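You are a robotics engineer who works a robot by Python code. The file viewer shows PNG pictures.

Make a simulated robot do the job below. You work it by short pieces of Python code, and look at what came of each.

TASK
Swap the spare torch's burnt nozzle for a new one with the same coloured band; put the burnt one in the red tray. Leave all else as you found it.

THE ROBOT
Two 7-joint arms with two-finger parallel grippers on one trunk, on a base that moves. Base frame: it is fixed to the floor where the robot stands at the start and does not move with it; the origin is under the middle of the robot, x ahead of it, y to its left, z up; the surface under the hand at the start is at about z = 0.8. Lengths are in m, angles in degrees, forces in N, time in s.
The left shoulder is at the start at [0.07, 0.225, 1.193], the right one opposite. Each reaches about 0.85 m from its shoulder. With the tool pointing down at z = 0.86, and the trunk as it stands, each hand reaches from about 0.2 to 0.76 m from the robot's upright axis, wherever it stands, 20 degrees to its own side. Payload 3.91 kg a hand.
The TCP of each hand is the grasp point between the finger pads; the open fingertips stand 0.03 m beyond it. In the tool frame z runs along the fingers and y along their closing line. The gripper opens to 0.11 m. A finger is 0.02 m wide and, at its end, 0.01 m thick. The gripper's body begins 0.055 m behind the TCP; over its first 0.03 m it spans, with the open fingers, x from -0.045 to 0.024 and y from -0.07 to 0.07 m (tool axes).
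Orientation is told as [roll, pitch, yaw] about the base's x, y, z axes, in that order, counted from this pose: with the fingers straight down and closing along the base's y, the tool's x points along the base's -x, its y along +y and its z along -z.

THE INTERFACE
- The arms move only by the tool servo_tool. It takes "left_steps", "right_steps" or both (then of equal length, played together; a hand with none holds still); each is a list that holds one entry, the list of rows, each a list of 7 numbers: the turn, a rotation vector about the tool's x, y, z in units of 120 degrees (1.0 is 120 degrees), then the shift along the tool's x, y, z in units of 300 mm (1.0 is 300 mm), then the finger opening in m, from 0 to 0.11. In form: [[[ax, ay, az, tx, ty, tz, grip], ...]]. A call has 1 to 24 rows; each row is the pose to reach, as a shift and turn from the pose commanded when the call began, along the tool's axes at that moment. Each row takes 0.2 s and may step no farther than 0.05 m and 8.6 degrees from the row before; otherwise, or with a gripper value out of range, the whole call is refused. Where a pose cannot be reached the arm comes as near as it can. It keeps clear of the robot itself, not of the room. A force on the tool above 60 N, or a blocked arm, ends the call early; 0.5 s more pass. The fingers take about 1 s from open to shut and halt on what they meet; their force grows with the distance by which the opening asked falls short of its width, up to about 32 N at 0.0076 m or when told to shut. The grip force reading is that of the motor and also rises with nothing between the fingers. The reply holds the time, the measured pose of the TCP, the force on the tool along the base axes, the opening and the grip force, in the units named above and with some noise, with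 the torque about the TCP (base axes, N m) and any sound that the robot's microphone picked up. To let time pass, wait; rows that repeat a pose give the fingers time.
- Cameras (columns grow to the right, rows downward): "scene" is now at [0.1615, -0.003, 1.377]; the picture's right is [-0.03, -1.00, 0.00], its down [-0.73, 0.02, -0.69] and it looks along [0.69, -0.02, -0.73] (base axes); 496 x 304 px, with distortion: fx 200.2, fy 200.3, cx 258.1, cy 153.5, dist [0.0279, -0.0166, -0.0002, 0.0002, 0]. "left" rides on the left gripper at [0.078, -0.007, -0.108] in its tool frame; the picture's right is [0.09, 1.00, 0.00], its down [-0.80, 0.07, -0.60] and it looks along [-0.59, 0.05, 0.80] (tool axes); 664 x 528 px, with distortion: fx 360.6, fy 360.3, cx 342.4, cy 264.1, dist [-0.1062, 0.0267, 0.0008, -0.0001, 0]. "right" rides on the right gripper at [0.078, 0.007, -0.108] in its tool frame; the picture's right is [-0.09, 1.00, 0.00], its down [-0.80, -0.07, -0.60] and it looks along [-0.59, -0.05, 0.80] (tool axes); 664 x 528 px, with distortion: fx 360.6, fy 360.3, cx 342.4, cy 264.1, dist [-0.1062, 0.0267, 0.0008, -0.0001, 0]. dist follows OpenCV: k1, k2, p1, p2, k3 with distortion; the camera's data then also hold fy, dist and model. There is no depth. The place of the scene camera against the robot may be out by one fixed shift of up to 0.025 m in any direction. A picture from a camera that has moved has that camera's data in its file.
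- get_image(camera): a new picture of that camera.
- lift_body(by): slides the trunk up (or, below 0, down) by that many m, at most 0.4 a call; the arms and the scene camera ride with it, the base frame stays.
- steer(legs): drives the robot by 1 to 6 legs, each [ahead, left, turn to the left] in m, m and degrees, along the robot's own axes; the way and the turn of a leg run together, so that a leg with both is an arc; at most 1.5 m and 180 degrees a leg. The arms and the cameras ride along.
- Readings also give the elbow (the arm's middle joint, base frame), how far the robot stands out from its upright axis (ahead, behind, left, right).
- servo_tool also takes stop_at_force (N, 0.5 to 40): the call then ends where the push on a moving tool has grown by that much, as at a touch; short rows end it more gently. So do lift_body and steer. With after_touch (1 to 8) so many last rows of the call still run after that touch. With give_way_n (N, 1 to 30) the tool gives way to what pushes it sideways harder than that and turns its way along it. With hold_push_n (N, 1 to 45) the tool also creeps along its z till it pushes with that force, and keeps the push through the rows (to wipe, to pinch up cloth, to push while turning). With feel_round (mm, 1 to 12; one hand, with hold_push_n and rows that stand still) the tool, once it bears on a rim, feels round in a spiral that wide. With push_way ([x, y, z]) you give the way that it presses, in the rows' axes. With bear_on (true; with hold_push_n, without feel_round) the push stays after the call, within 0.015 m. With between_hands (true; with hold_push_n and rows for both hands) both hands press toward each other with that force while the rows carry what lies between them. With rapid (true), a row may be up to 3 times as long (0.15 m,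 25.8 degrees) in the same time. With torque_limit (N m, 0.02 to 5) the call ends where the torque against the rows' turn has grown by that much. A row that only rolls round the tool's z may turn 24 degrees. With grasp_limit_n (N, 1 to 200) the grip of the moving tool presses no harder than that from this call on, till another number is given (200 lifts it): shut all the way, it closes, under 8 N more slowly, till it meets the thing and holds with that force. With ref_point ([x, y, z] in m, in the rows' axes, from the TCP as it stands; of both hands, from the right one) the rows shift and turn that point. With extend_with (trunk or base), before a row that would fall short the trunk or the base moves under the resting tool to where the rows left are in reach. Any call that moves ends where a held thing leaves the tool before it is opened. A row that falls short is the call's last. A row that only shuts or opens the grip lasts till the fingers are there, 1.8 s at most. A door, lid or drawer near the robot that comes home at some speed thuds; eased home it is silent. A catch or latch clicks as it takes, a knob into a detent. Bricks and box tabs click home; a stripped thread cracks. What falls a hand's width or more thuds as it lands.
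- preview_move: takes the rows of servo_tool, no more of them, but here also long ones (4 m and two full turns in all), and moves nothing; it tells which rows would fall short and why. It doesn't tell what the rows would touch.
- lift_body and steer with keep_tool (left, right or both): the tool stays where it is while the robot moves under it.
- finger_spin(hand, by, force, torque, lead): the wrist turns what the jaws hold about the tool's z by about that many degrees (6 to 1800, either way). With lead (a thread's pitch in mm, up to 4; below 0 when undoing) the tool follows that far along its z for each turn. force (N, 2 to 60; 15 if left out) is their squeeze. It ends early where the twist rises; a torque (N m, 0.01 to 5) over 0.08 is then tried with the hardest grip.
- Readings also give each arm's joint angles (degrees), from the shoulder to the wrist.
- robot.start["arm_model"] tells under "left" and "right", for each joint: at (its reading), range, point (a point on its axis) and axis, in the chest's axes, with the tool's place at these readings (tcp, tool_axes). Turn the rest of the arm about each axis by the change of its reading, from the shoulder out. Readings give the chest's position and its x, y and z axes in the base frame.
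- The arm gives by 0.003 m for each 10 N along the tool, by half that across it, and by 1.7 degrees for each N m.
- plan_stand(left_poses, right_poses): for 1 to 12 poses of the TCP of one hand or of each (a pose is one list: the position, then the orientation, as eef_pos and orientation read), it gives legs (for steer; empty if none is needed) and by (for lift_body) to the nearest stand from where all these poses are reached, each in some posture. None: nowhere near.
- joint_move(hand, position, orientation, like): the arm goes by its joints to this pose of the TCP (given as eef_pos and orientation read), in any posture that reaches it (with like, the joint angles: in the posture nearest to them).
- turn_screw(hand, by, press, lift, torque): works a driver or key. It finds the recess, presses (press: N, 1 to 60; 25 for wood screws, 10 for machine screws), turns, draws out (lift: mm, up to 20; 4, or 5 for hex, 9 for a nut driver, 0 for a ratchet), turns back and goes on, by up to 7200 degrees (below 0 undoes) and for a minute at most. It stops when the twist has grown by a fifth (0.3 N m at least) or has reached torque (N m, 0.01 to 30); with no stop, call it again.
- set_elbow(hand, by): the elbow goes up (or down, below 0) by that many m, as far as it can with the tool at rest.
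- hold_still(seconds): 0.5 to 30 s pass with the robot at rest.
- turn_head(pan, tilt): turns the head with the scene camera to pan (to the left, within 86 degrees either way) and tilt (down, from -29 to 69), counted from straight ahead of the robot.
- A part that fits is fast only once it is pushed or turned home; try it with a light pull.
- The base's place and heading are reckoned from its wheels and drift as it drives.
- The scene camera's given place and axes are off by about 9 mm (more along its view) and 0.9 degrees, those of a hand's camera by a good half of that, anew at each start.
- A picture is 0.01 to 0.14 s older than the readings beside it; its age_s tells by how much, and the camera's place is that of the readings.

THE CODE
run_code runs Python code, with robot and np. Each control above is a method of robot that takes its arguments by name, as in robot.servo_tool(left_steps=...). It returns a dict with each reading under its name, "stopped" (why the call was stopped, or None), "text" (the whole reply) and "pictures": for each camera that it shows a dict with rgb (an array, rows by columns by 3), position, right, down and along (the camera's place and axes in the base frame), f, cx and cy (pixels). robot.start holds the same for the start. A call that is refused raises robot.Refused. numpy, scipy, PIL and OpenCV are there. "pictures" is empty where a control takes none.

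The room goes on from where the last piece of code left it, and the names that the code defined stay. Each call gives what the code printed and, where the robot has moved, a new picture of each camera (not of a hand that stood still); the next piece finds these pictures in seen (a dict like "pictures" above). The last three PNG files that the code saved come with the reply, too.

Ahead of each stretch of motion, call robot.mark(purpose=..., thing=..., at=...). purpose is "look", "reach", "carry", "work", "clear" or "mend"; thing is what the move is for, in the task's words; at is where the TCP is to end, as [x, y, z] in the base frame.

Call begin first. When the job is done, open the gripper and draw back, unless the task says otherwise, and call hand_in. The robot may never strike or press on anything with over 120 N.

Request:
begin()

```text
The code runs in /workdir/runs/start0.
time_s: 0.0
left_eef_pos: [0.4449, 0.2117, 1.1157]
left_orientation: [0.0, 0.2, 0.0]
left_wrist_force: [0.3, 0.1, 0.0]
left_wrist_torque: [-0.04, -0.01, 0.05]
left_width: 0.1102
left_gripper_force: 0.0
left_joint angles: [143.5, 40.6, -123.3, 108.1, -83.8, 37.8, 147.7]
left_elbow: [0.2207, 0.406, 1.3775]
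right_eef_pos: [0.4624, -0.2194, 1.155]
right_orientation: [0.0, 0.1, 0.1]
right_wrist_force: [0.5, 0.2, 0.5]
right_wrist_torque: [-0.01, -0.03, -0.01]
right_width: 0.1099
right_gripper_force: 0.0
right_joint angles: [-28.9, 146.3, 48.2, 100.7, -81.9, 46.1, 141.6]
right_elbow: [0.2046, -0.3777, 1.4126]
trunk travel left (down, up): [-0.688, 0.252]
robot x, y, heading: [0.0027, 0.0008, 0.1]
stands out: [0.515, 0.265, 0.485, 0.459]
chest position: [0.0048, 0.0006, 1.1942]
chest axes: [[1.0, 0.0, -0.0038], [0.0, 1.0, -0.0001], [0.0038, 0.0001, 1.0]]
head pan, tilt: [-1.7, 46.3]
at 0 s; pictures: scene, right, left
```

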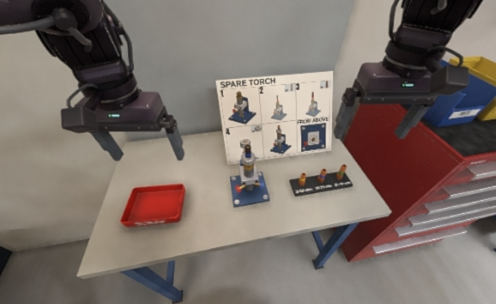

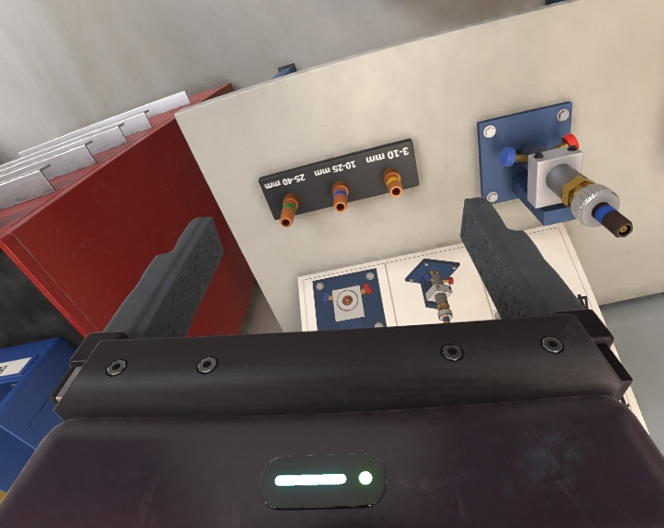

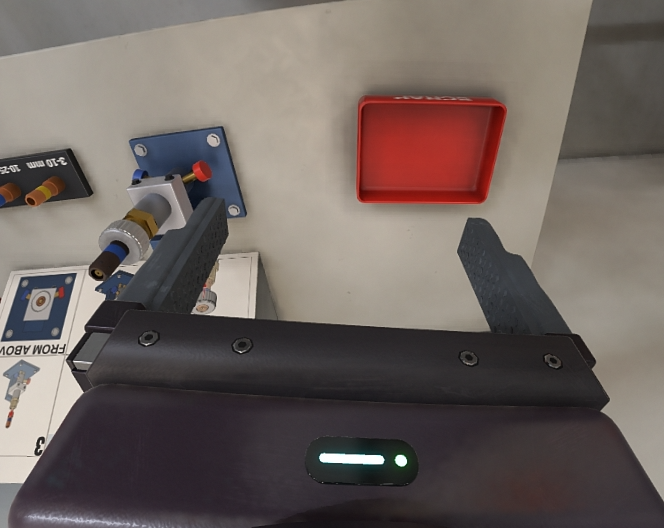

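```python
from PIL import Image
import cv2, os
print(robot.start.keys())
P=robot.start['pictures']
for k,v in P.items():
    print(k,{a:b for a,b in v.items() if a!='rgb'})
def crop(p,box,s,name):
    im=Image.fromarray(np.asarray(p['rgb']).astype(np.uint8)).crop(box)
    im=im.resize((im.width*s,im.height*s),Image.LANCZOS); im.save(name)
crop(P['scene'],(205,60,365,220),7,'a.png')
crop(P['right'],(460,80,664,260),5,'b.png')
crop(P['left'],(0,110,270,490),3,'c.png')
print(robot.start['arm_model'])
```

```text
dict_keys(['stopped', 'text', 'time_s', 'left_eef_pos', 'left_orientation', 'left_wrist_force', 'left_wrist_torque', 'left_width', 'left_gripper_force', 'left_joint angles', 'left_elbow', 'right_eef_pos', 'right_orientation', 'right_wrist_force', 'right_wrist_torque', 'right_width', 'right_gripper_force', 'right_joint angles', 'right_elbow', 'trunk travel left (down, up)', 'robot x, y, heading', 'stands out', 'chest position', 'chest axes', 'head pan, tilt', 'pictures', 'arm_model'])
scene {'position': array([ 0.1615, -0.003 ,  1.377 ]), 'right': array([-2.900e-02, -9.996e-01,  2.000e-04]), 'down': array([-0.7256,  0.0209, -0.6878]), 'along': array([ 0.6875, -0.02  , -0.7259]), 'f': 200.2, 'cx': 258.1, 'cy': 153.5, 'fy': 200.3, 'dist': array([ 0.0279, -0.0166, -0.0002,  0.0002,  0.    ]), 'model': 'radial', 'age_s': 0.066}
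right {'position': array([ 0.3854, -0.2133,  1.2641]), 'right': array([ 0.0893,  0.996 , -0.0015]), 'down': array([ 0.8017, -0.0711,  0.5935]), 'along': array([ 0.5911, -0.0543, -0.8048]), 'f': 360.6, 'cx': 342.4, 'cy': 264.1, 'fy': 360.3, 'dist': array([-1.062e-01,  2.670e-02,  8.000e-04, -1.000e-04,  0.000e+00]), 'model': 'radial', 'age_s': 0.078}
left {'position': array([0.3676, 0.2041, 1.2239]), 'right': array([-8.750e-02,  9.961e-01, -9.000e-04]), 'down': array([0.8021, 0.071 , 0.593 ]), 'along': array([ 0.5907,  0.0511, -0.8052]), 'f': 360.6, 'cx': 342.4, 'cy': 264.1, 'fy': 360.3, 'dist': array([-1.062e-01,  2.670e-02,  8.000e-04, -1.000e-04,  0.000e+00]), 'model': 'radial', 'age_s': 0.088}
{'left': {'at': [143.47, 40.61, -123.27, 108.06, -83.8, 37.76, 147.72], 'range': [[-66.0, 170.0], [-23.0, 147.0], [-147.0, 147.0], [2.0, 144.0], [-84.0, 84.0], [-115.0, 115.0], [-172.0, 172.0]], 'point': [[0.0655, 0.1549, 0.0005], [0.0655, 0.2249, 0.0005], [0.106, 0.2835, 0.0555], [0.2157, 0.4075, 0.1862], [0.3964, 0.1865, 0.1753], [0.4356, 0.211, 0.1163], [0.436, 0.211, 0.0613]], 'axis': [[0.0, -1.0, -0.0001], [-0.8058, 0.0, 0.5922], [-0.4496, -0.6509, -0.6117], [0.4621, 0.4165, -0.7829], [-0.6644, -0.4221, -0.6168], [-0.534, 0.8455, -0.0034], [-0.0066, -0.0001, 1.0]], 'slides': [False, False, False, False, False, False, False], 'tcp': [0.4368, 0.211, -0.0737], 'tool_axes': [[-1.0, 0.0, -0.0066], [0.0, 1.0, 0.0001], [0.0066, 0.0001, -1.0]]}, 'right': {'at': [-28.94, 146.25, 48.17, 100.72, -81.85, 46.11, 141.56], 'range': [[-66.0, 170.0], [-23.0, 147.0], [-147.0, 147.0], [2.0, 144.0], [-84.0, 84.0], [-115.0, 115.0], [-172.0, 172.0]], 'point': [[0.0655, -0.1551, 0.0004], [0.0655, -0.2251, 0.0004], [0.1015, -0.2751, 0.066], [0.2011, -0.3794, 0.22], [0.4102, -0.185, 0.2077], [0.4529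, -0.2186, 0.156], [0.4532, -0.2186, 0.101]], 'axis': [[0.0, -1.0, -0.0001], [-0.8769, 0.0, 0.4807], [0.3997, -0.5556, 0.7291], [-0.4753, 0.5545, 0.6831], [0.5384, -0.4307, 0.7243], [0.6214, 0.7835, 0.0039], [0.0065, -0.0002, -1.0]], 'slides': [False, False, False, False, False, False, False], 'tcp': [0.4541, -0.2187, -0.034], 'tool_axes': [[-1.0, -0.0003, -0.0065], [-0.0003, 1.0, -0.0002], [0.0065, -0.0002, -1.0]]}}
at 0 s; pictures: a.png, b.png, c.png
```

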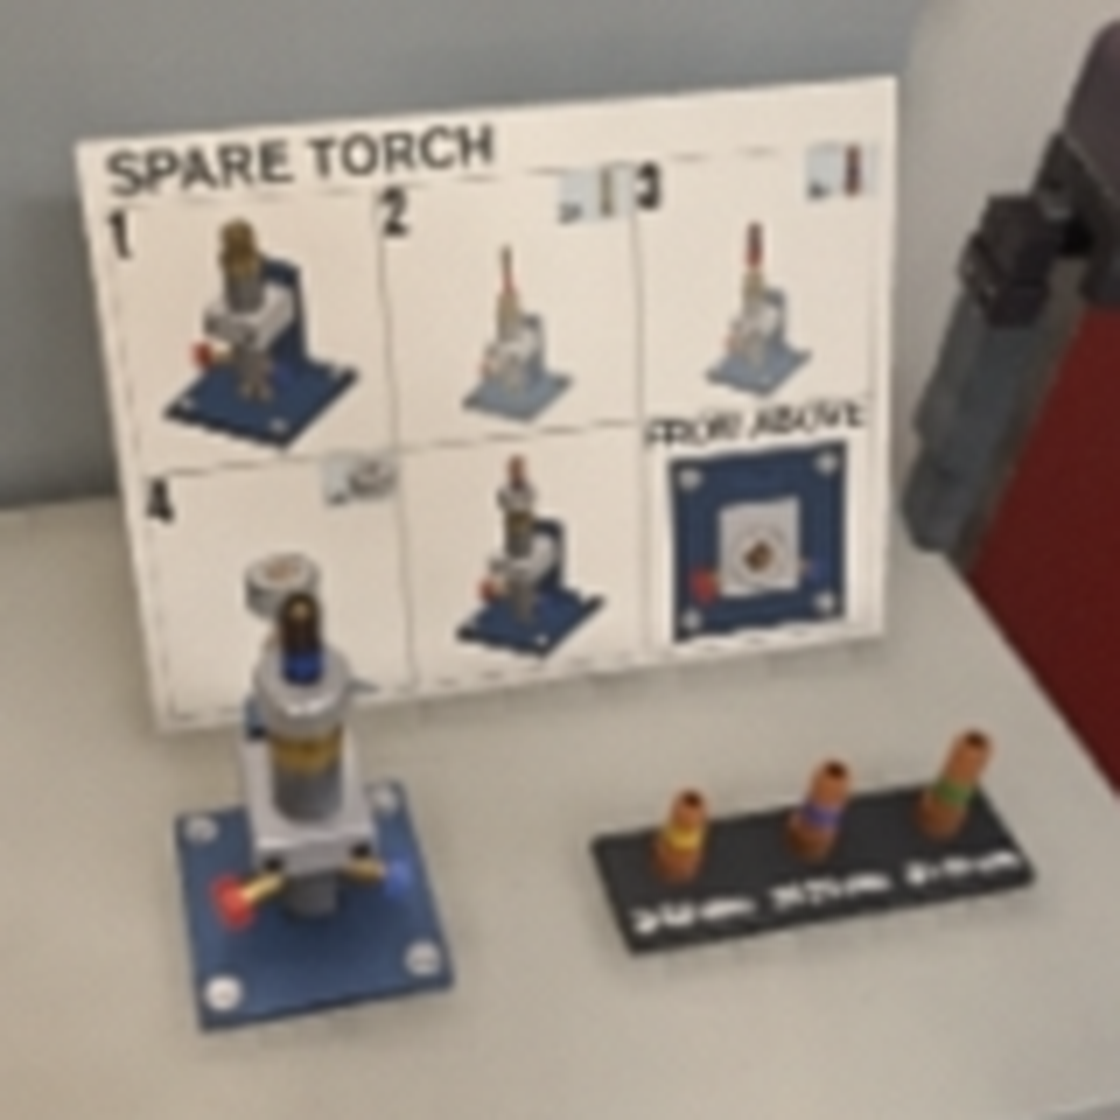

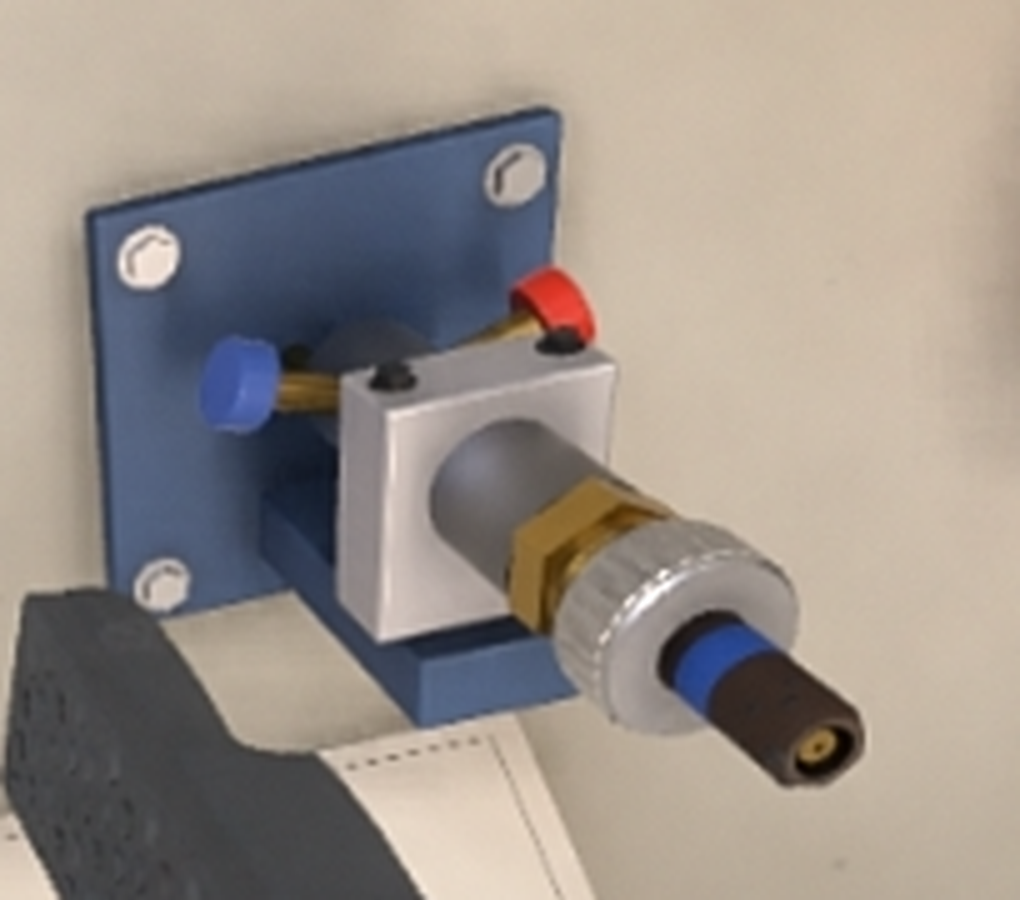

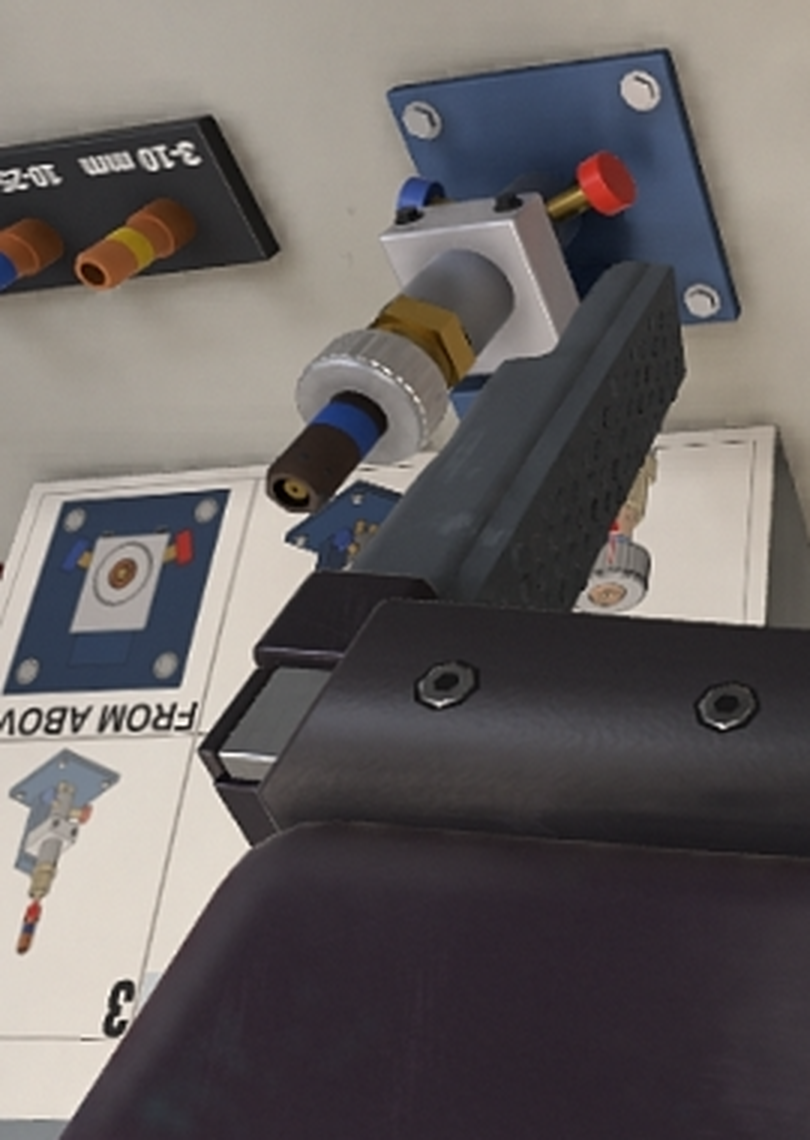

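```python
def avg(cam,n=8):
    ims=[]
    for i in range(n):
        r=robot.get_image(camera=cam)
        p=r['pictures'][cam]
        ims.append(np.asarray(p['rgb']).astype(float))
    p=dict(p); p['rgb']=np.mean(ims,0).round().astype(np.uint8)
    return p
A0={c:avg(c) for c in ['scene','left','right']}
crop(A0['scene'],(210,65,340,170),9,'a.png')
crop(A0['right'],(245,125,430,240),6,'b.png')
crop(A0['left'],(70,160,230,300),7,'c.png')
```

```text
at 0 s; pictures: a.png, b.png, c.png
```

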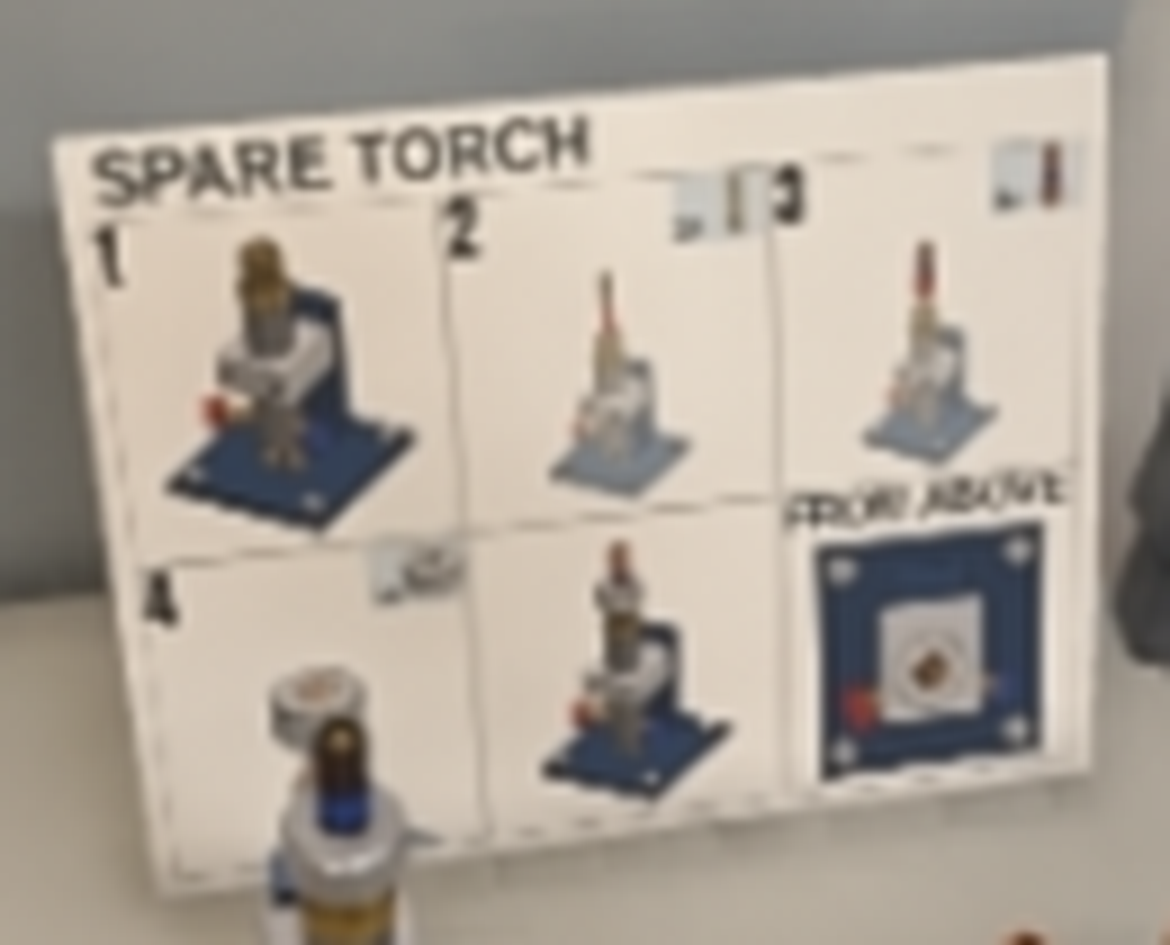

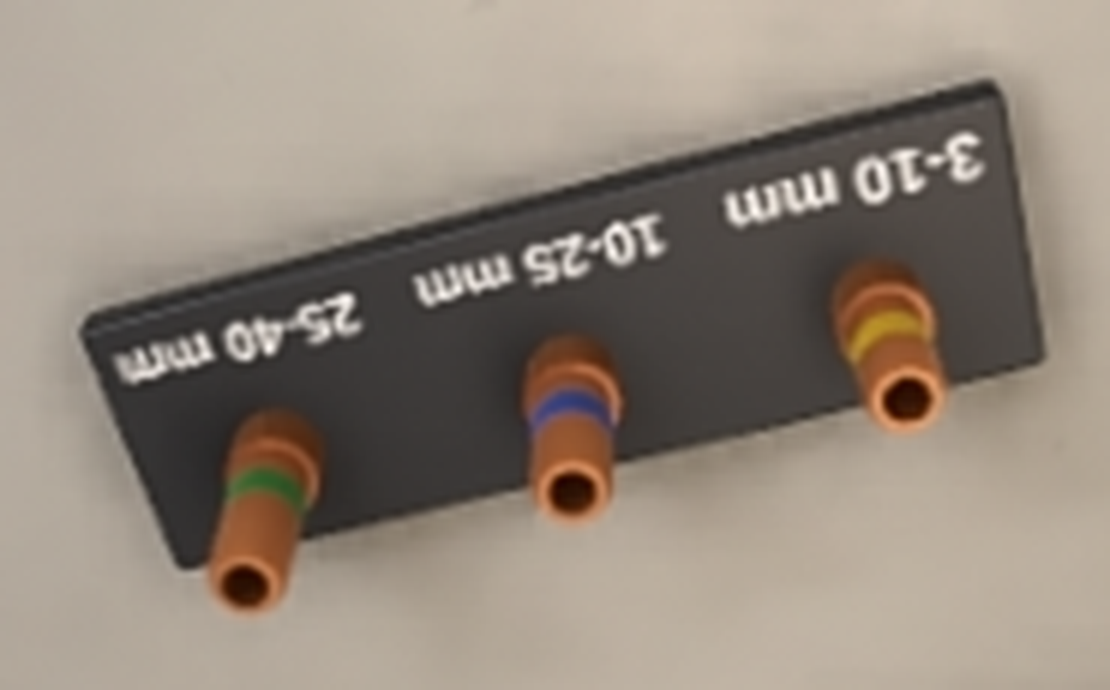

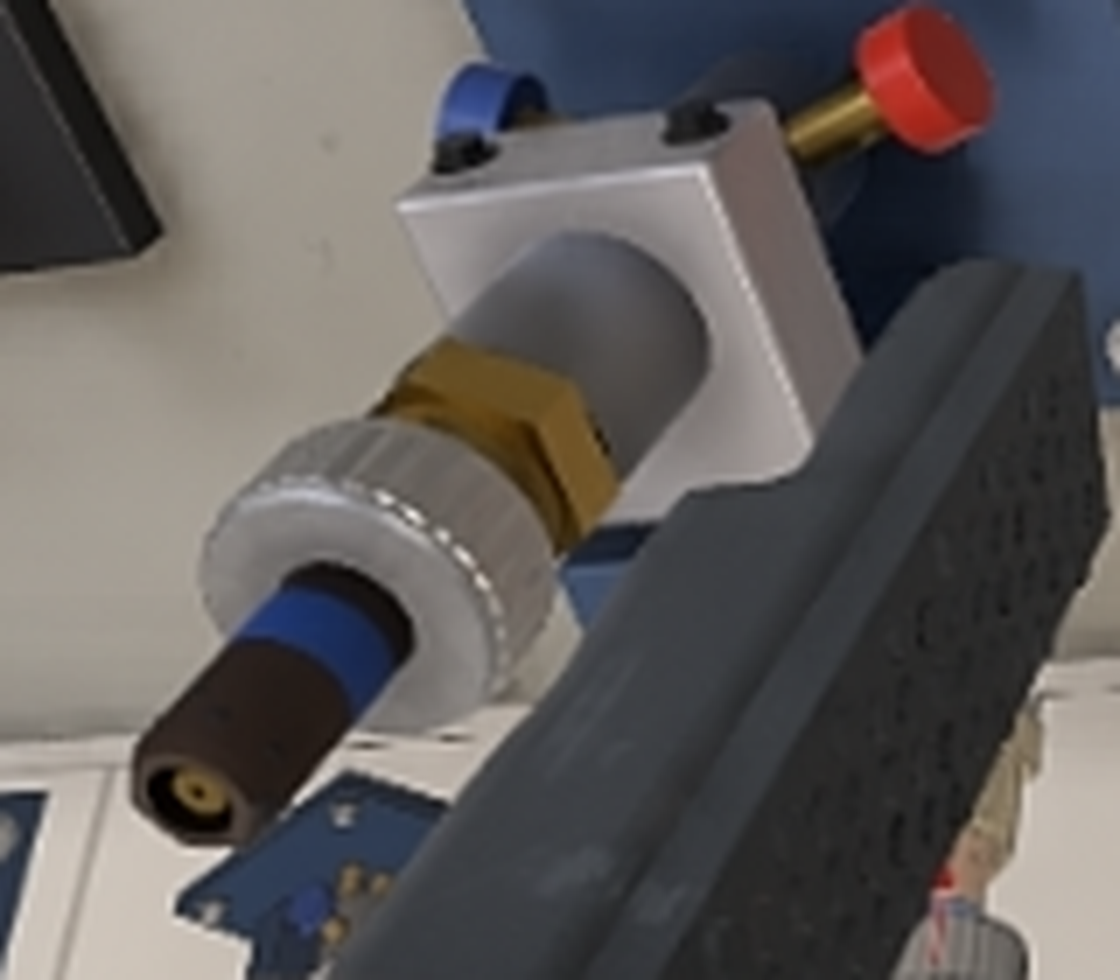

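```python
def K_(p): return np.array([[p['f'],0,p['cx']],[0,p['fy'],p['cy']],[0,0,1]])
def Rc(p): return np.stack([p['right'],p['down'],p['along']],1)
def ray(p,uv):
    x=cv2.undistortPointsIter(np.array([[uv]],float),K_(p),np.array(p['dist']),None,None,(3,100,1e-10))[0,0]
    d=Rc(p)@np.array([x[0],x[1],1]); return np.array(p['position']),d/np.linalg.norm(d)
def proj(p,X):
    X=np.atleast_2d(X).astype(float); Y=(X-p['position'])@Rc(p)
    return cv2.projectPoints(Y,np.zeros(3),np.zeros(3),K_(p),np.array(p['dist']))[0][:,0]
def tri(obs):
    M=np.zeros((3,3));b=np.zeros(3);rs=[ray(p,uv) for p,uv in obs]
    for o,d in rs:
        Q=np.eye(3)-np.outer(d,d);M+=Q;b+=Q@o
    X=np.linalg.solve(M,b)
    return X,[round(1000*np.linalg.norm(np.cross(X-o,d)),2) for o,d in rs]
def onz(p,uv,z):
    o,d=ray(p,uv); return o+d*(z-o[2])/d[2]
def cu(uv,o,s): return (uv[0]/s+o[0]-.5,uv[1]/s+o[1]-.5)
np.set_printoptions(precision=4,suppress=True)
L,R,S=A0['left'],A0['right'],A0['scene']
pts={'tip':(cu((199,792),(70,160),7),cu((817,747),(460,80),5),cu((300,606),(205,60),7)),
'boltFR':(cu((421,119),(0,110),3),cu((149,258),(460,80),5),cu((423,958),(205,60),7)),
'boltFL':(cu((641,90),(0,110),3),cu((515,175),(460,80),5),cu((222,993),(205,60),7)),
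'clFR':(cu((400,207),(70,160),7),cu((388,411),(460,80),5),None),
'clFL':(cu((705,166),(70,160),7),cu((614,364),(460,80),5),None),
'yel':(cu((93,274),(0,110),3),cu((905,398),(245,125),6),cu((691,799),(205,60),7)),
'rackcorner':(cu((268,260),(0,110),3),cu((1043,358),(245,125),6),None),
'blue':(None,cu((573,492),(245,125),6),cu((835,770),(205,60),7)),
}
for k,(l,r,s) in pts.items():
    if l: print(k,'LR',tri([(L,l),(R,r)]))
    if s: print(k,'all',tri([(p,u) for p,u in [(L,l),(R,r),(S,s)] if u]))
for uv in [(360,97),(507,100),(491,203),(358,203)]:
    print(onz(L,uv,0.83))
for uv in [(133,188),(185,184),(180,217),(121,221)]:
    print(onz(S,uv,0.83))
print('table',[onz(S,uv,0.8) for uv in [(78,274),(390,211),(227,165),(331,151)]])
print('card top',tri([(L,(0,484)),(S,(333,71))]))
```

```text
tip LR (array([0.5581, 0.0199, 1.0028]), [np.float64(1.81), np.float64(1.81)])
tip all (array([0.5565, 0.0179, 0.9997]), [np.float64(1.67), np.float64(5.64), np.float64(7.18)])
boltFR LR (array([ 0.5302, -0.0351,  0.7941]), [np.float64(2.04), np.float64(2.04)])
boltFR all (array([ 0.5284, -0.0358,  0.7884]), [np.float64(2.38), np.float64(6.02), np.float64(7.35)])
boltFL LR (array([0.5132, 0.0597, 0.7939]), [np.float64(2.47), np.float64(2.47)])
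boltFL all (array([0.5115, 0.0599, 0.7885]), [np.float64(1.98), np.float64(6.05), np.float64(6.68)])
clFR LR (array([ 0.5405, -0.0097,  0.8838]), [np.float64(1.29), np.float64(1.29)])
clFL LR (array([0.5311, 0.04  , 0.8849]), [np.float64(2.03), np.float64(2.03)])
yel LR (array([ 0.5831, -0.1648,  0.8454]), [np.float64(1.0), np.float64(1.0)])
yel all (array([ 0.5817, -0.1668,  0.8401]), [np.float64(3.11), np.float64(5.19), np.float64(7.67)])
rackcorner LR (array([ 0.6012, -0.1259,  0.791 ]), [np.float64(1.08), np.float64(1.08)])
blue all (array([ 0.5998, -0.2405,  0.8341]), [np.float64(6.71), np.float64(6.71)])
[0.4419 0.2284 0.83  ]
[0.4279 0.3824 0.83  ]
[0.5474 0.4028 0.83  ]
[0.5634 0.2399 0.83  ]
[0.5386 0.3881 0.83  ]
[0.5488 0.2255 0.83  ]
[0.4342 0.2142 0.83  ]
[0.4277 0.3775 0.83  ]
table [array([0.3041, 0.4457, 0.8   ]), array([ 0.451 , -0.4201,  0.8   ]), array([0.6518, 0.0998, 0.8   ]), array([ 0.7133, -0.311 ,  0.8   ])]
card top (array([ 1.1098, -0.3838,  0.9624]), [np.float64(17.7), np.float64(17.7)])
at 0 s; pictures: none, as the robot has not moved
```

```python
from scipy.spatial.transform import Rotation as Rot
from scipy.optimize import least_squares
c1=tri([(L,(258,252)),(R,(563,223))]);c2=tri([(L,(12,271)),(R,(299,276))]);c3=tri([(L,(41,300)),(R,(347.5,300))])
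print(c1,c2,c3)
n=np.cross(c1[0]-c2[0],c3[0]-c2[0]);n/=np.linalg.norm(n)
for uv in [(216,80),(333,71)]:
    o,d=ray(S,uv);print(o+d*((c1[0]-o)@n)/(d@n))
def circ(c,r,n=72):
    t=np.linspace(0,2*np.pi,n); return np.stack([c[0]+r*np.cos(t),c[1]+r*np.sin(t),c[2]+0*t],1)
def overlay(p,box,s,curves,name,pts=()):
    im=Image.fromarray(np.asarray(p['rgb']).astype(np.uint8)).crop(box)
    im=np.array(im.resize((im.width*s,im.height*s),Image.LANCZOS))
    for X in curves:
        uv=(proj(p,X)+.5-np.array(box[:2]))*s
        cv2.polylines(im,[uv.round().astype(np.int32)],False,(0,255,0),1,cv2.LINE_AA)
    for X in pts:
        uv=((proj(p,X)+.5-np.array(box[:2]))*s)[0]
        cv2.drawMarker(im,tuple(int(x) for x in uv.round()),(255,0,255),cv2.MARKER_CROSS,14,1)
    Image.fromarray(im).save(name)
for p,uv,box,nm in [(L,pts['tip'][0],(70,160,230,300),'a.png'),(R,pts['tip'][1],(510,130,664,260),'b.png')]:
    t=onz(p,uv,1.003);print(t)
    cs=[circ([t[0],t[1],z],r) for z,r in [(1.004,.006),(0.966,.019),(0.948,.020),(0.966,.0075),(0.884,.016)]]
    overlay(p,box,7,cs,nm)
R0=np.diag([-1.,1,-1])
def Rof(rpy): return Rot.from_euler('xyz',rpy,degrees=True).as_matrix()@R0
print(robot.plan_stand(left_poses=[[0.558,0.02,1.01,0,0,-45],[0.558,0.02,1.09,0,0,-45],[0.6,-0.235,0.85,0,0,-45],[0.49,0.3,0.85,0,0,-45]],right_poses=[[0.558,0.02,0.97,0,0,60],[0.558,0.02,1.06,0,0,60]]))
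```

```text
(array([0.6815, 0.1055, 0.7872]), [np.float64(3.83), np.float64(3.83)]) (array([ 0.758 , -0.3222,  0.7799]), [np.float64(1.34), np.float64(1.34)]) (array([ 0.7721, -0.2409,  0.8307]), [np.float64(3.06), np.float64(3.06)])
[0.8288 0.1235 1.0465]
[ 0.905  -0.3083  1.0374]
[0.5556 0.0208 1.003 ]
[0.5602 0.0209 1.003 ]
{'stopped': None, 'text': 'legs: [[0.225, -0.075, 0.0]]\nby: -0.1', 'legs': [[0.225, -0.075, 0.0]], 'by': -0.1, 'pictures': {}}
at 0 s; pictures: scene, a.png, b.png
```

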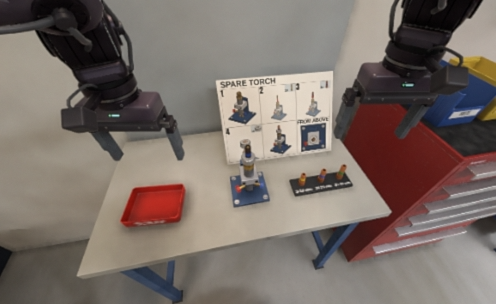

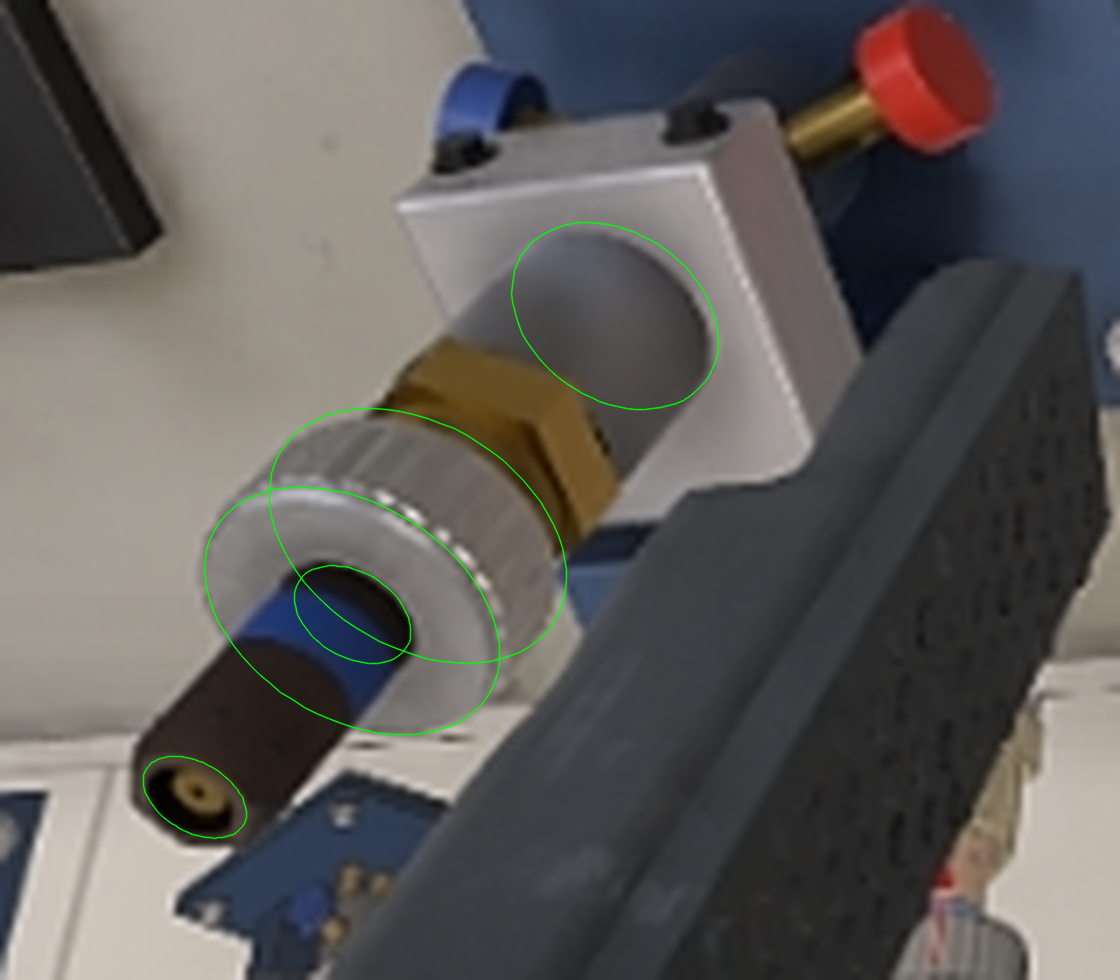

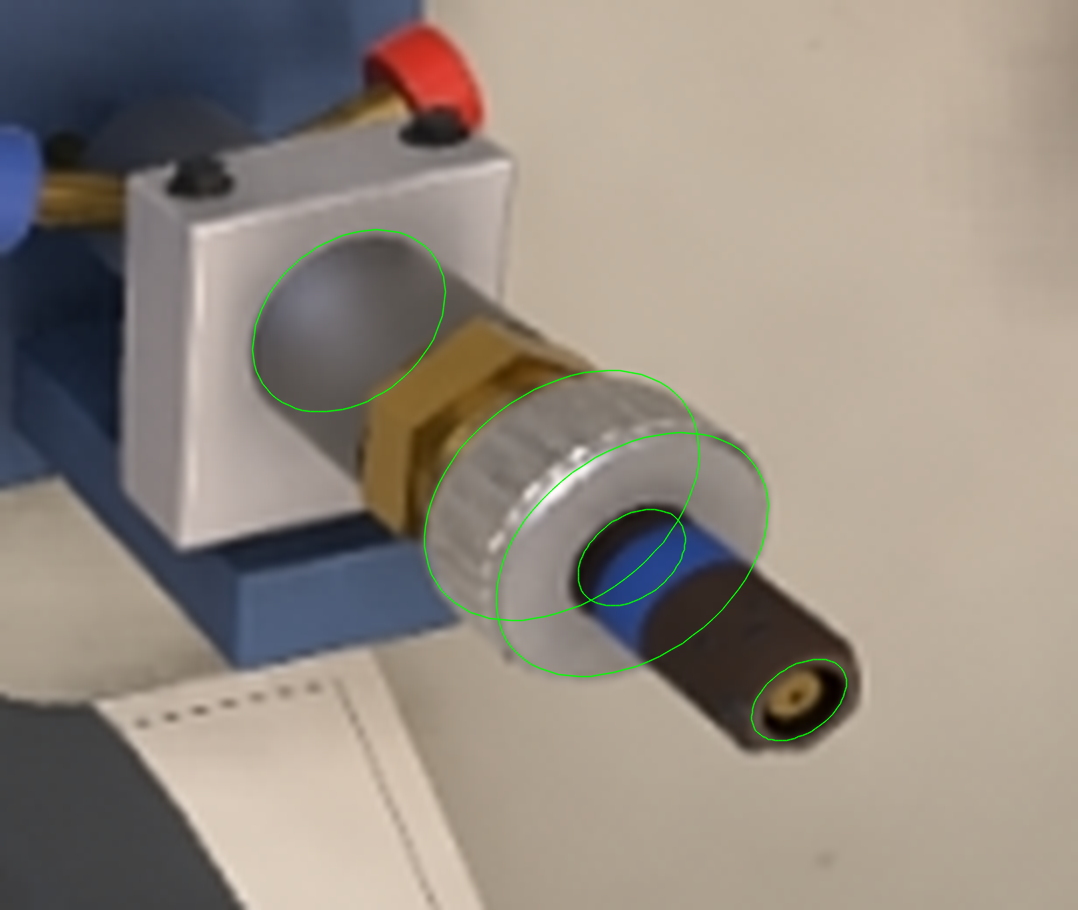

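```python
for y in [-90,-60,-30,0,30]:
    print('L rack',y,robot.plan_stand(left_poses=[[0.6,-0.235,0.86,0,0,y]])['text'].replace('\n',' '))
for y in [-30,0,30,60,90,120]:
    print('R tray',y,robot.plan_stand(right_poses=[[0.485,0.28,0.85,0,0,y]])['text'].replace('\n',' '))
for y in [0,30,60,90,120]:
    print('R torch/rack',y,robot.plan_stand(right_poses=[[0.558,0.02,1.01,0,0,y],[0.558,0.02,1.1,0,0,y],[0.6,-0.235,0.86,0,0,y]])['text'].replace('\n',' '))
    print('L torch',-y,robot.plan_stand(left_poses=[[0.558,0.02,.97,0,0,-y],[0.558,0.02,1.06,0,0,-y]])['text'].replace('\n',' '))
AM=robot.start['arm_model']
def fk(h,q,st=None):
    m=AM[h];Rm=np.eye(3);t=np.zeros(3);Ps=[]
    for i in range(7):
        p=np.array(m['point'][i]);a=np.array(m['axis'][i]);a=a/np.linalg.norm(a)
        Ps.append(Rm@p+t)
        Ri=Rot.from_rotvec(a*np.radians(q[i]-m['at'][i])).as_matrix()
        t=Rm@(p-Ri@p)+t;Rm=Rm@Ri
    st=st or robot.start
    C=np.array(st['chest axes']).T;c=np.array(st['chest position'])
    return C@(Rm@np.array(m['tcp'])+t)+c, C@Rm@np.array(m['tool_axes']).T, np.array(Ps)@C.T+c
last=robot.start
def pose(h,st=None):
    st=st or last
    return np.array(st[h+'_eef_pos']),Rof(st[h+'_orientation'])
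def rows_from(p0,Ra,way):
    out=[]
    for p,Rb,g in way:
        rv=Rot.from_matrix(Ra.T@Rb).as_rotvec(degrees=True)/120
        out.append([*map(float,rv),*map(float,Ra.T@(np.array(p)-p0)/0.3),float(g)])
    return out
def prev(h,lst):
    p0,Ra=pose(h)
    r=robot.preview_move(**{h+'_steps':[rows_from(p0,Ra,[(p,Rof([0,0,y]),0.06) for p,y in lst])]})
    print(h,r['text'])
prev('left',[([0.558,0.02,1.06],-60),([0.558,0.02,.97],-60),([0.558,0.02,.97],-100),([0.558,0.02,.97],-20),([0.558,0.02,1.06],-60),([0.4,0.5,1.1],-30)])
prev('right',[([0.558,0.02,1.06],60),([0.558,0.02,1.01],60),([0.558,0.02,1.1],60),([0.485,0.28,1.0],75),([0.485,0.28,.85],75),([0.45,0.02,1.0],60),([0.6,-0.235,.95],60),([0.6,-0.235,.86],60)])
```

```text
L rack -90 legs: [[0.15, -0.15, 0.0]] by: 0.0
L rack -60 legs: [[0.15, -0.15, 0.0]] by: 0.0
L rack -30 legs: [[0.15, -0.15, 0.0]] by: 0.0
L rack 0 legs: [[0.15, -0.15, 0.0]] by: 0.0
L rack 30 legs: [[0.075, -0.225, 0.0]] by: 0.0
R tray -30 legs: [[0.0, 0.225, 0.0]] by: 0.0
R tray 0 legs: [[0.075, 0.075, 0.0], [0.0, 0.0, 15.0]] by: 0.0
R tray 30 legs: [[0.075, 0.075, 0.0], [0.0, 0.0, 15.0]] by: 0.0
R tray 60 legs: [[0.075, 0.075, 0.0], [0.0, 0.0, 15.0]] by: 0.0
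R tray 90 legs: [[0.075, 0.075, 0.0], [0.0, 0.0, 15.0]] by: 0.0
R tray 120 legs: [[0.075, 0.075, 0.0], [0.0, 0.0, 15.0]] by: 0.0
R torch/rack 0 legs: [[0.075, 0.0, 0.0]] by: 0.0
L torch 0 legs: [] by: 0.0
R torch/rack 30 legs: [[0.075, 0.0, 0.0]] by: 0.0
L torch -30 legs: [] by: 0.0
R torch/rack 60 legs: [[0.075, 0.0, 0.0]] by: 0.0
L torch -60 legs: [] by: 0.0
R torch/rack 90 legs: [[0.075, 0.0, 0.0]] by: 0.0
L torch -90 legs: [] by: 0.0
R torch/rack 120 legs: [[0.075, 0.0, 0.0]] by: 0.0
L torch -120 legs: [] by: 0.0
left left hand would fall short: row 6 (row 6: joint 3, 5 at its end (1 is at the shoulder); short by 0.145 m and 8.0 degrees; another posture of the arm reaches the last pose; with extend_with the robot looks for a place from which the rows are in reach)
right right hand would fall short: row 1, 2, 3, 4, 5, 6, 7, 8 (row 1: joint 2, 5 at its end (1 is at the shoulder); short by 0.254 m and 55.0 degrees; another posture of the arm reaches the last pose; with extend_with the robot looks for a place from which the rows are in reach)
at 0 s; pictures: scene
```

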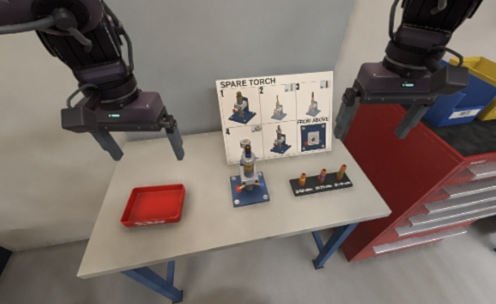

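```python
def ik(h,p,Rt,q0,st=None,w=0.0):
    rg=np.array(AM[h]['range']);mid=rg.mean(1);half=(rg[:,1]-rg[:,0])/2
    def f(q):
        a,b,_=fk(h,q,st)
        return np.r_[(a-p)*1000,Rot.from_matrix(b@Rt.T).as_rotvec(degrees=True)*3,w*((q-mid)/half)**3]
    s=least_squares(f,np.clip(q0,rg[:,0]+.01,rg[:,1]-.01),bounds=(rg[:,0],rg[:,1]),max_nfev=60)
    return s.x,np.linalg.norm(s.fun[:6]),np.min(half-abs(s.x-mid))
np.set_printoptions(precision=3,suppress=True,linewidth=160)
rng=np.random.default_rng(0)
rg=np.array(AM['right']['range'])
for nm,p,o in [('torch',[0.558,0.02,1.01],[0,0,45]),('above',[0.558,0.02,1.09],[0,0,45]),('rack',[0.6,-0.235,.86],[0,0,45]),('tray',[0.485,0.28,.85],[0,-35,50])]:
    print(nm,robot.plan_stand(right_poses=[p+o])['text'].replace('\n',' '))
    sols=[]
    for i in range(10):
        q,e,m=ik('right',np.array(p),Rof(o),rng.uniform(rg[:,0],rg[:,1]),w=1)
        if e<1 and not any(np.abs(q-s).max()<8 for s in sols):
            sols.append(q);print('  ',q.round(0),round(e,2),round(m),fk('right',q)[2][3])
```

```text
torch legs: [[0.0, 0.075, 0.0]] by: 0.0
   [ 119.   -6. -126.   64.  -67.   42.  115.] 0.01 17 [ 0.337 -0.178  1.326]
above legs: [[0.0, 0.075, 0.0]] by: 0.0
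   [ 130.   -9. -132.   62.  -66.   56.  114.] 0.01 14 [ 0.305 -0.161  1.371]
rack legs: [[0.075, 0.0, 0.0]] by: 0.0
   [  33.    0.    2.   75.   -2. -108.  -44.] 0.04 7 [ 0.252 -0.227  0.955]
   [109. -16. 147.  70.  45.  33. 167.] 0.01 0 [ 0.352 -0.152  1.272]
   [  97.   26. -121.   63.  -68.   18.   83.] 0.0 16 [ 0.347 -0.341  1.217]
tray legs: [[0.0, 0.075, 0.0]] by: 0.0
   [ 54. -15. -71.  60. -46. -46.  75.] 0.01 8 [ 0.305 -0.127  1.034]
at 0 s; pictures: scene
```

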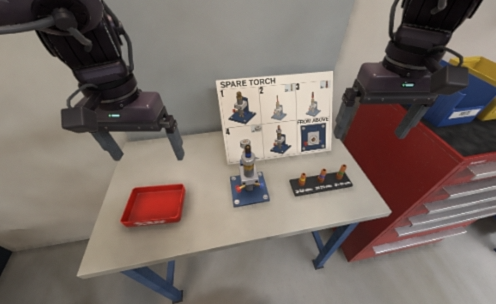

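```python
LP=[[0.558,0.02,.97,0,0,-45],[0.558,0.02,1.06,0,0,-45]]
RP=[[0.558,0.02,1.01,0,0,45],[0.558,0.02,1.09,0,0,45],[0.6,-0.235,.85,0,0,20],[0.6,-0.235,.95,0,0,20],[0.485,0.29,.85,0,0,60],[0.485,0.29,1.0,0,0,60]]
print(robot.plan_stand(left_poses=LP,right_poses=RP)['text'])
def stand(x,y,th,dz=0):
    return {'chest position':[x+.002,y,1.194+dz],'chest axes':Rot.from_euler('z',th,degrees=True).as_matrix().T}
for sx in [(0.075,0.075,15),(0.09,0.05,10),(0.1,0.04,10),(0.12,0.06,10)]:
    st=stand(*sx);print(sx)
    for h,PP,q0 in [('left',LP+[[0.42,0.5,1.08,0,0,-10],[0.38,0.58,1.05,0,0,0],[0.5,0.55,1.05,0,0,0]],robot.start['left_joint angles']),('right',RP,[119,10,-126,64,-67,42,115])]:
        for P_ in PP:
            q,e,m=ik(h,np.array(P_[:3]),Rof(P_[3:]),np.array(q0,float),st,w=1)
            print('  ',h,P_,q.round(0),round(e,1),round(m),fk(h,q,st)[2][3])
print([onz(S,uv,0.775) for uv in [(78,274),(390,211)]],[onz(S,uv,0) for uv in [(178,301),(318,267)]])
```

```text
legs: [[0.15, 0.15, 0.0]]
by: 0.0
(0.075, 0.075, 15)
   left [0.558, 0.02, 0.97, 0, 0, -45] [ 102.  -23. -100.   53.  -84.   18.  106.] 3.0 0 [0.371 0.247 1.249]
   left [0.558, 0.02, 1.06, 0, 0, -45] [ 121.  -23. -108.   57.  -79.   40.  110.] 6.0 0 [0.342 0.24  1.328]
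   left [0.42, 0.5, 1.08, 0, 0, -10] [ 150.   51. -141.  107.  -82.   32.  107.] 0.0 2 [0.133 0.557 1.357]
   left [0.38, 0.58, 1.05, 0, 0, 0] [ 151.   63. -147.  103.  -84.   23.  103.] 16.2 0 [0.096 0.585 1.313]
   left [0.5, 0.55, 1.05, 0, 0, 0] [ 133.   41. -139.   82.  -77.   33.  106.] 0.0 7 [0.208 0.538 1.344]
   right [0.558, 0.02, 1.01, 0, 0, 45] [ 130.   37. -125.  110.  -70.   26.  128.] 0.0 14 [ 0.434 -0.235  1.345]
   right [0.558, 0.02, 1.09, 0, 0, 45] [ 143.   33. -129.  108.  -72.   39.  126.] 0.0 12 [ 0.399 -0.229  1.394]
   right [0.6, -0.235, 0.85, 0, 0, 20] [  91.   75. -107.   95.  -75.   -1.  105.] 0.0 9 [ 0.364 -0.377  1.191]
   right [0.6, -0.235, 0.95, 0, 0, 20] [ 126.   74. -130.  100.  -84.    8.  107.] 0.0 0 [ 0.353 -0.379  1.241]
   right [0.485, 0.29, 0.85, 0, 0, 60] [  95.  -10. -113.   71.  -68.   12.  127.] 0.0 13 [0.461 0.02  1.211]
   right [0.485, 0.29, 1.0, 0, 0, 60] [ 120.  -10. -115.   79.  -66.   35.  135.] 0.0 13 [0.429 0.006 1.335]
(0.09, 0.05, 10)
   left [0.558, 0.02, 0.97, 0, 0, -45] [ 116.  -12. -115.   76.  -66.   32.  124.] 0.0 11 [0.392 0.252 1.313]
   left [0.558, 0.02, 1.06, 0, 0, -45] [ 130.  -12. -117.   76.  -65.   46.  124.] 0.0 11 [0.356 0.243 1.373]
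   left [0.42, 0.5, 1.08, 0, 0, -10] [ 156.   61. -147.  109.  -84.   26.  105.] 32.2 0 [0.149 0.549 1.331]
   left [0.38, 0.58, 1.05, 0, 0, 0] [ 149.   72. -147.   97.  -84.   17.   98.] 75.6 0 [0.136 0.572 1.276]
   left [0.5, 0.55, 1.05, 0, 0, 0] [ 139.   53. -143.   86.  -83.   28.  101.] 0.0 1 [0.209 0.536 1.328]
   right [0.558, 0.02, 1.01, 0, 0, 45] [ 127.   26. -122.  107.  -67.   28.  132.] 0.0 17 [ 0.439 -0.236  1.354]
   right [0.558, 0.02, 1.09, 0, 0, 45] [ 139.   24. -124.  104.  -69.   41.  129.] 0.0 15 [ 0.402 -0.232  1.401]
   right [0.6, -0.235, 0.85, 0, 0, 20] [  96.   65. -113.   97.  -72.    0.  111.] 0.0 12 [ 0.381 -0.397  1.202]
   right [0.6, -0.235, 0.95, 0, 0, 20] [ 122.   64. -128.  102.  -79.   11.  114.] 0.0 5 [ 0.368 -0.398  1.261]
   right [0.485, 0.29, 0.85, 0, 0, 60] [  92.  -23. -112.   58.  -71.   14.  123.] 0.0 0 [0.438 0.018 1.197]
   right [0.485, 0.29, 1.0, 0, 0, 60] [ 120.  -22. -114.   69.  -66.   39.  132.] 0.0 1 [0.409 0.006 1.325]
(0.1, 0.04, 10)
   left [0.558, 0.02, 0.97, 0, 0, -45] [ 116.   -9. -115.   81.  -65.   30.  125.] 0.0 14 [0.401 0.256 1.318]
   left [0.558, 0.02, 1.06, 0, 0, -45] [ 130.   -9. -116.   80.  -64.   44.  125.] 0.0 14 [0.365 0.248 1.377]
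   left [0.42, 0.5, 1.08, 0, 0, -10] [ 156.   62. -147.  109.  -84.   25.  104.] 44.5 0 [0.157 0.542 1.324]
   left [0.38, 0.58, 1.05, 0, 0, 0] [ 148.   73. -147.   95.  -84.   16.   96.] 84.9 0 [0.144 0.563 1.27 ]
   left [0.5, 0.55, 1.05, 0, 0, 0] [ 141.   55. -143.   86.  -84.   27.   99.] 0.0 0 [0.21  0.531 1.325]
   right [0.558, 0.02, 1.01, 0, 0, 45] [ 127.   25. -121.  108.  -67.   28.  134.] 0.0 17 [ 0.449 -0.241  1.356]
   right [0.558, 0.02, 1.09, 0, 0, 45] [ 139.   23. -122.  105.  -69.   41.  132.] 0.0 15 [ 0.412 -0.238  1.403]
   right [0.6, -0.235, 0.85, 0, 0, 20] [  96.   66. -113.  100.  -72.   -0.  113.] 0.0 12 [ 0.39  -0.408  1.202]
   right [0.6, -0.235, 0.95, 0, 0, 20] [ 122.   65. -127.  105.  -79.   11.  117.] 0.0 5 [ 0.376 -0.409  1.261]
   right [0.485, 0.29, 0.85, 0, 0, 60] [ 80. -23. -94.  50. -84.  -7. 113.] 0.3 0 [0.442 0.009 1.146]
   right [0.485, 0.29, 1.0, 0, 0, 60] [ 117.  -23. -110.   65.  -72.   35.  130.] 0.1 0 [0.421 0.004 1.311]
(0.12, 0.06, 10)
   left [0.558, 0.02, 0.97, 0, 0, -45] [ 117.  -11. -113.   83.  -65.   30.  129.] 0.0 12 [0.42  0.266 1.319]
   left [0.558, 0.02, 1.06, 0, 0, -45] [ 131.  -10. -113.   82.  -64.   44.  130.] 0.0 13 [0.382 0.261 1.379]
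   left [0.42, 0.5, 1.08, 0, 0, -10] [ 158.   61. -147.  115.  -84.   26.  111.] 50.7 0 [0.174 0.559 1.332]
   left [0.38, 0.58, 1.05, 0, 0, 0] [ 148.   73. -147.  100.  -84.   16.  101.] 100.2 0 [0.164 0.583 1.271]
   left [0.5, 0.55, 1.05, 0, 0, 0] [ 146.   58. -146.   94.  -84.   26.  104.] 0.0 0 [0.21  0.556 1.326]
   right [0.558, 0.02, 1.01, 0, 0, 45] [ 129.   30. -121.  114.  -68.   26.  136.] 0.0 16 [ 0.461 -0.245  1.355]
   right [0.558, 0.02, 1.09, 0, 0, 45] [ 141.   28. -122.  112.  -70.   40.  133.] 0.0 14 [ 0.423 -0.243  1.402]
   right [0.6, -0.235, 0.85, 0, 0, 20] [  94.   72. -110.  103.  -74.   -2.  111.] 0.0 10 [ 0.385 -0.405  1.196]
   right [0.6, -0.235, 0.95, 0, 0, 20] [ 123.   71. -126.  108.  -83.    8.  114.] 0.0 1 [ 0.373 -0.407  1.247]
   right [0.485, 0.29, 0.85, 0, 0, 60] [  93.  -20. -111.   68.  -71.   11.  129.] 0.0 3 [0.476 0.016 1.203]
   right [0.485, 0.29, 1.0, 0, 0, 60] [ 121.  -19. -110.   77.  -66.   36.  138.] 0.0 4 [0.444 0.003 1.334]
[array([0.31 , 0.465, 0.775]), array([ 0.464, -0.438,  0.775])] [array([0.353, 0.436, 0.   ]), array([ 0.497, -0.38 ,  0.   ])]
at 0 s; pictures: scene
```

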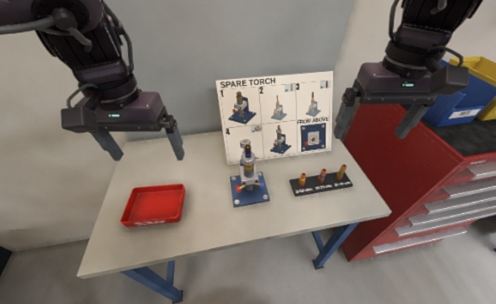

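```python
st=stand(0.09,0.05,10)
for h in ['left','right']:
    p,Ra=pose(h);q,e,m=ik(h,p,Ra,np.array(robot.start[h+'_joint angles']),st,w=1);print(h,'keep',q.round(),e,m)
for P_ in [[0.5,-0.22,1.14,0,0,20],[0.55,-0.22,1.12,0,0,40],[0.58,-0.22,1.12,0,0,50],[0.58,-0.22,1.08,0,0,50],[0.54,-0.02,1.12,0,0,50]]:
    q,e,m=ik('right',np.array(P_[:3]),Rof(P_[3:]),np.array([130,40,-126,100,-70,30,115.]),st,w=1);print(P_,q.round(),round(e,1),round(m))
```

```text
left keep [ 145.   30. -115.  118.  -72.   44.  165.] 0.006776516382245013 6.809675799373792
right keep [ 14. 139.  10. 127. -74.  53. 143.] 0.007798681575094084 7.757713204260028
[0.5, -0.22, 1.14, 0, 0, 20] [ 170.   52. -147.  121.  -84.   39.  128.] 39.6 0
[0.55, -0.22, 1.12, 0, 0, 40] [ 162.   53. -147.  112.  -84.   35.  100.] 16.8 0
[0.58, -0.22, 1.12, 0, 0, 50] [ 158.   50. -147.  104.  -84.   36.   85.] 5.8 0
[0.58, -0.22, 1.08, 0, 0, 50] [ 153.   55. -144.  106.  -84.   31.   87.] 0.0 0
[0.54, -0.02, 1.12, 0, 0, 50] [ 147.   30. -126.  110.  -72.   44.  121.] 0.0 12
at 0 s; pictures: none, as the robot has not moved
```

```python
robot.mark(purpose='reach',thing="spare torch's nut",at=[0.558,0.02,0.972])
last=robot.steer(legs=[[0.094,0.042,10]],keep_tool='both')
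print(last['text'])
```

```text
time_s: 2.8
left_eef_pos: [0.4434, 0.2075, 1.1164]
left_orientation: [0.1, 0.1, -0.3]
left_wrist_force: [0.3, 0.1, 0.0]
left_wrist_torque: [-0.04, -0.02, 0.03]
left_width: 0.1102
left_gripper_force: 0.1
left_joint angles: [140.8, 31.2, -108.8, 118.6, -77.5, 41.8, 164.7]
left_elbow: [0.2711, 0.4472, 1.3957]
right_eef_pos: [0.46, -0.2223, 1.156]
right_orientation: [-0.1, 0.0, 0.1]
right_wrist_force: [-1.3, -0.3, -0.8]
right_wrist_torque: [0.0, 0.0, 0.02]
right_width: 0.1099
right_gripper_force: 0.0
right_joint angles: [13.5, 132.3, 15.2, 127.5, -83.8, 50.2, 140.8]
right_elbow: [0.2015, -0.3832, 1.3997]
trunk travel left (down, up): [-0.688, 0.252]
robot x, y, heading: [0.0877, 0.0469, 9.8]
stands out: [0.424, 0.265, 0.434, 0.525]
chest position: [0.0914, 0.0489, 1.193]
chest axes: [[0.9856, 0.1689, -0.0022], [-0.1689, 0.9856, 0.0009], [0.0023, -0.0005, 1.0]]
head pan, tilt: [-1.7, 46.3]
at 3 s; pictures: scene, right, left
```

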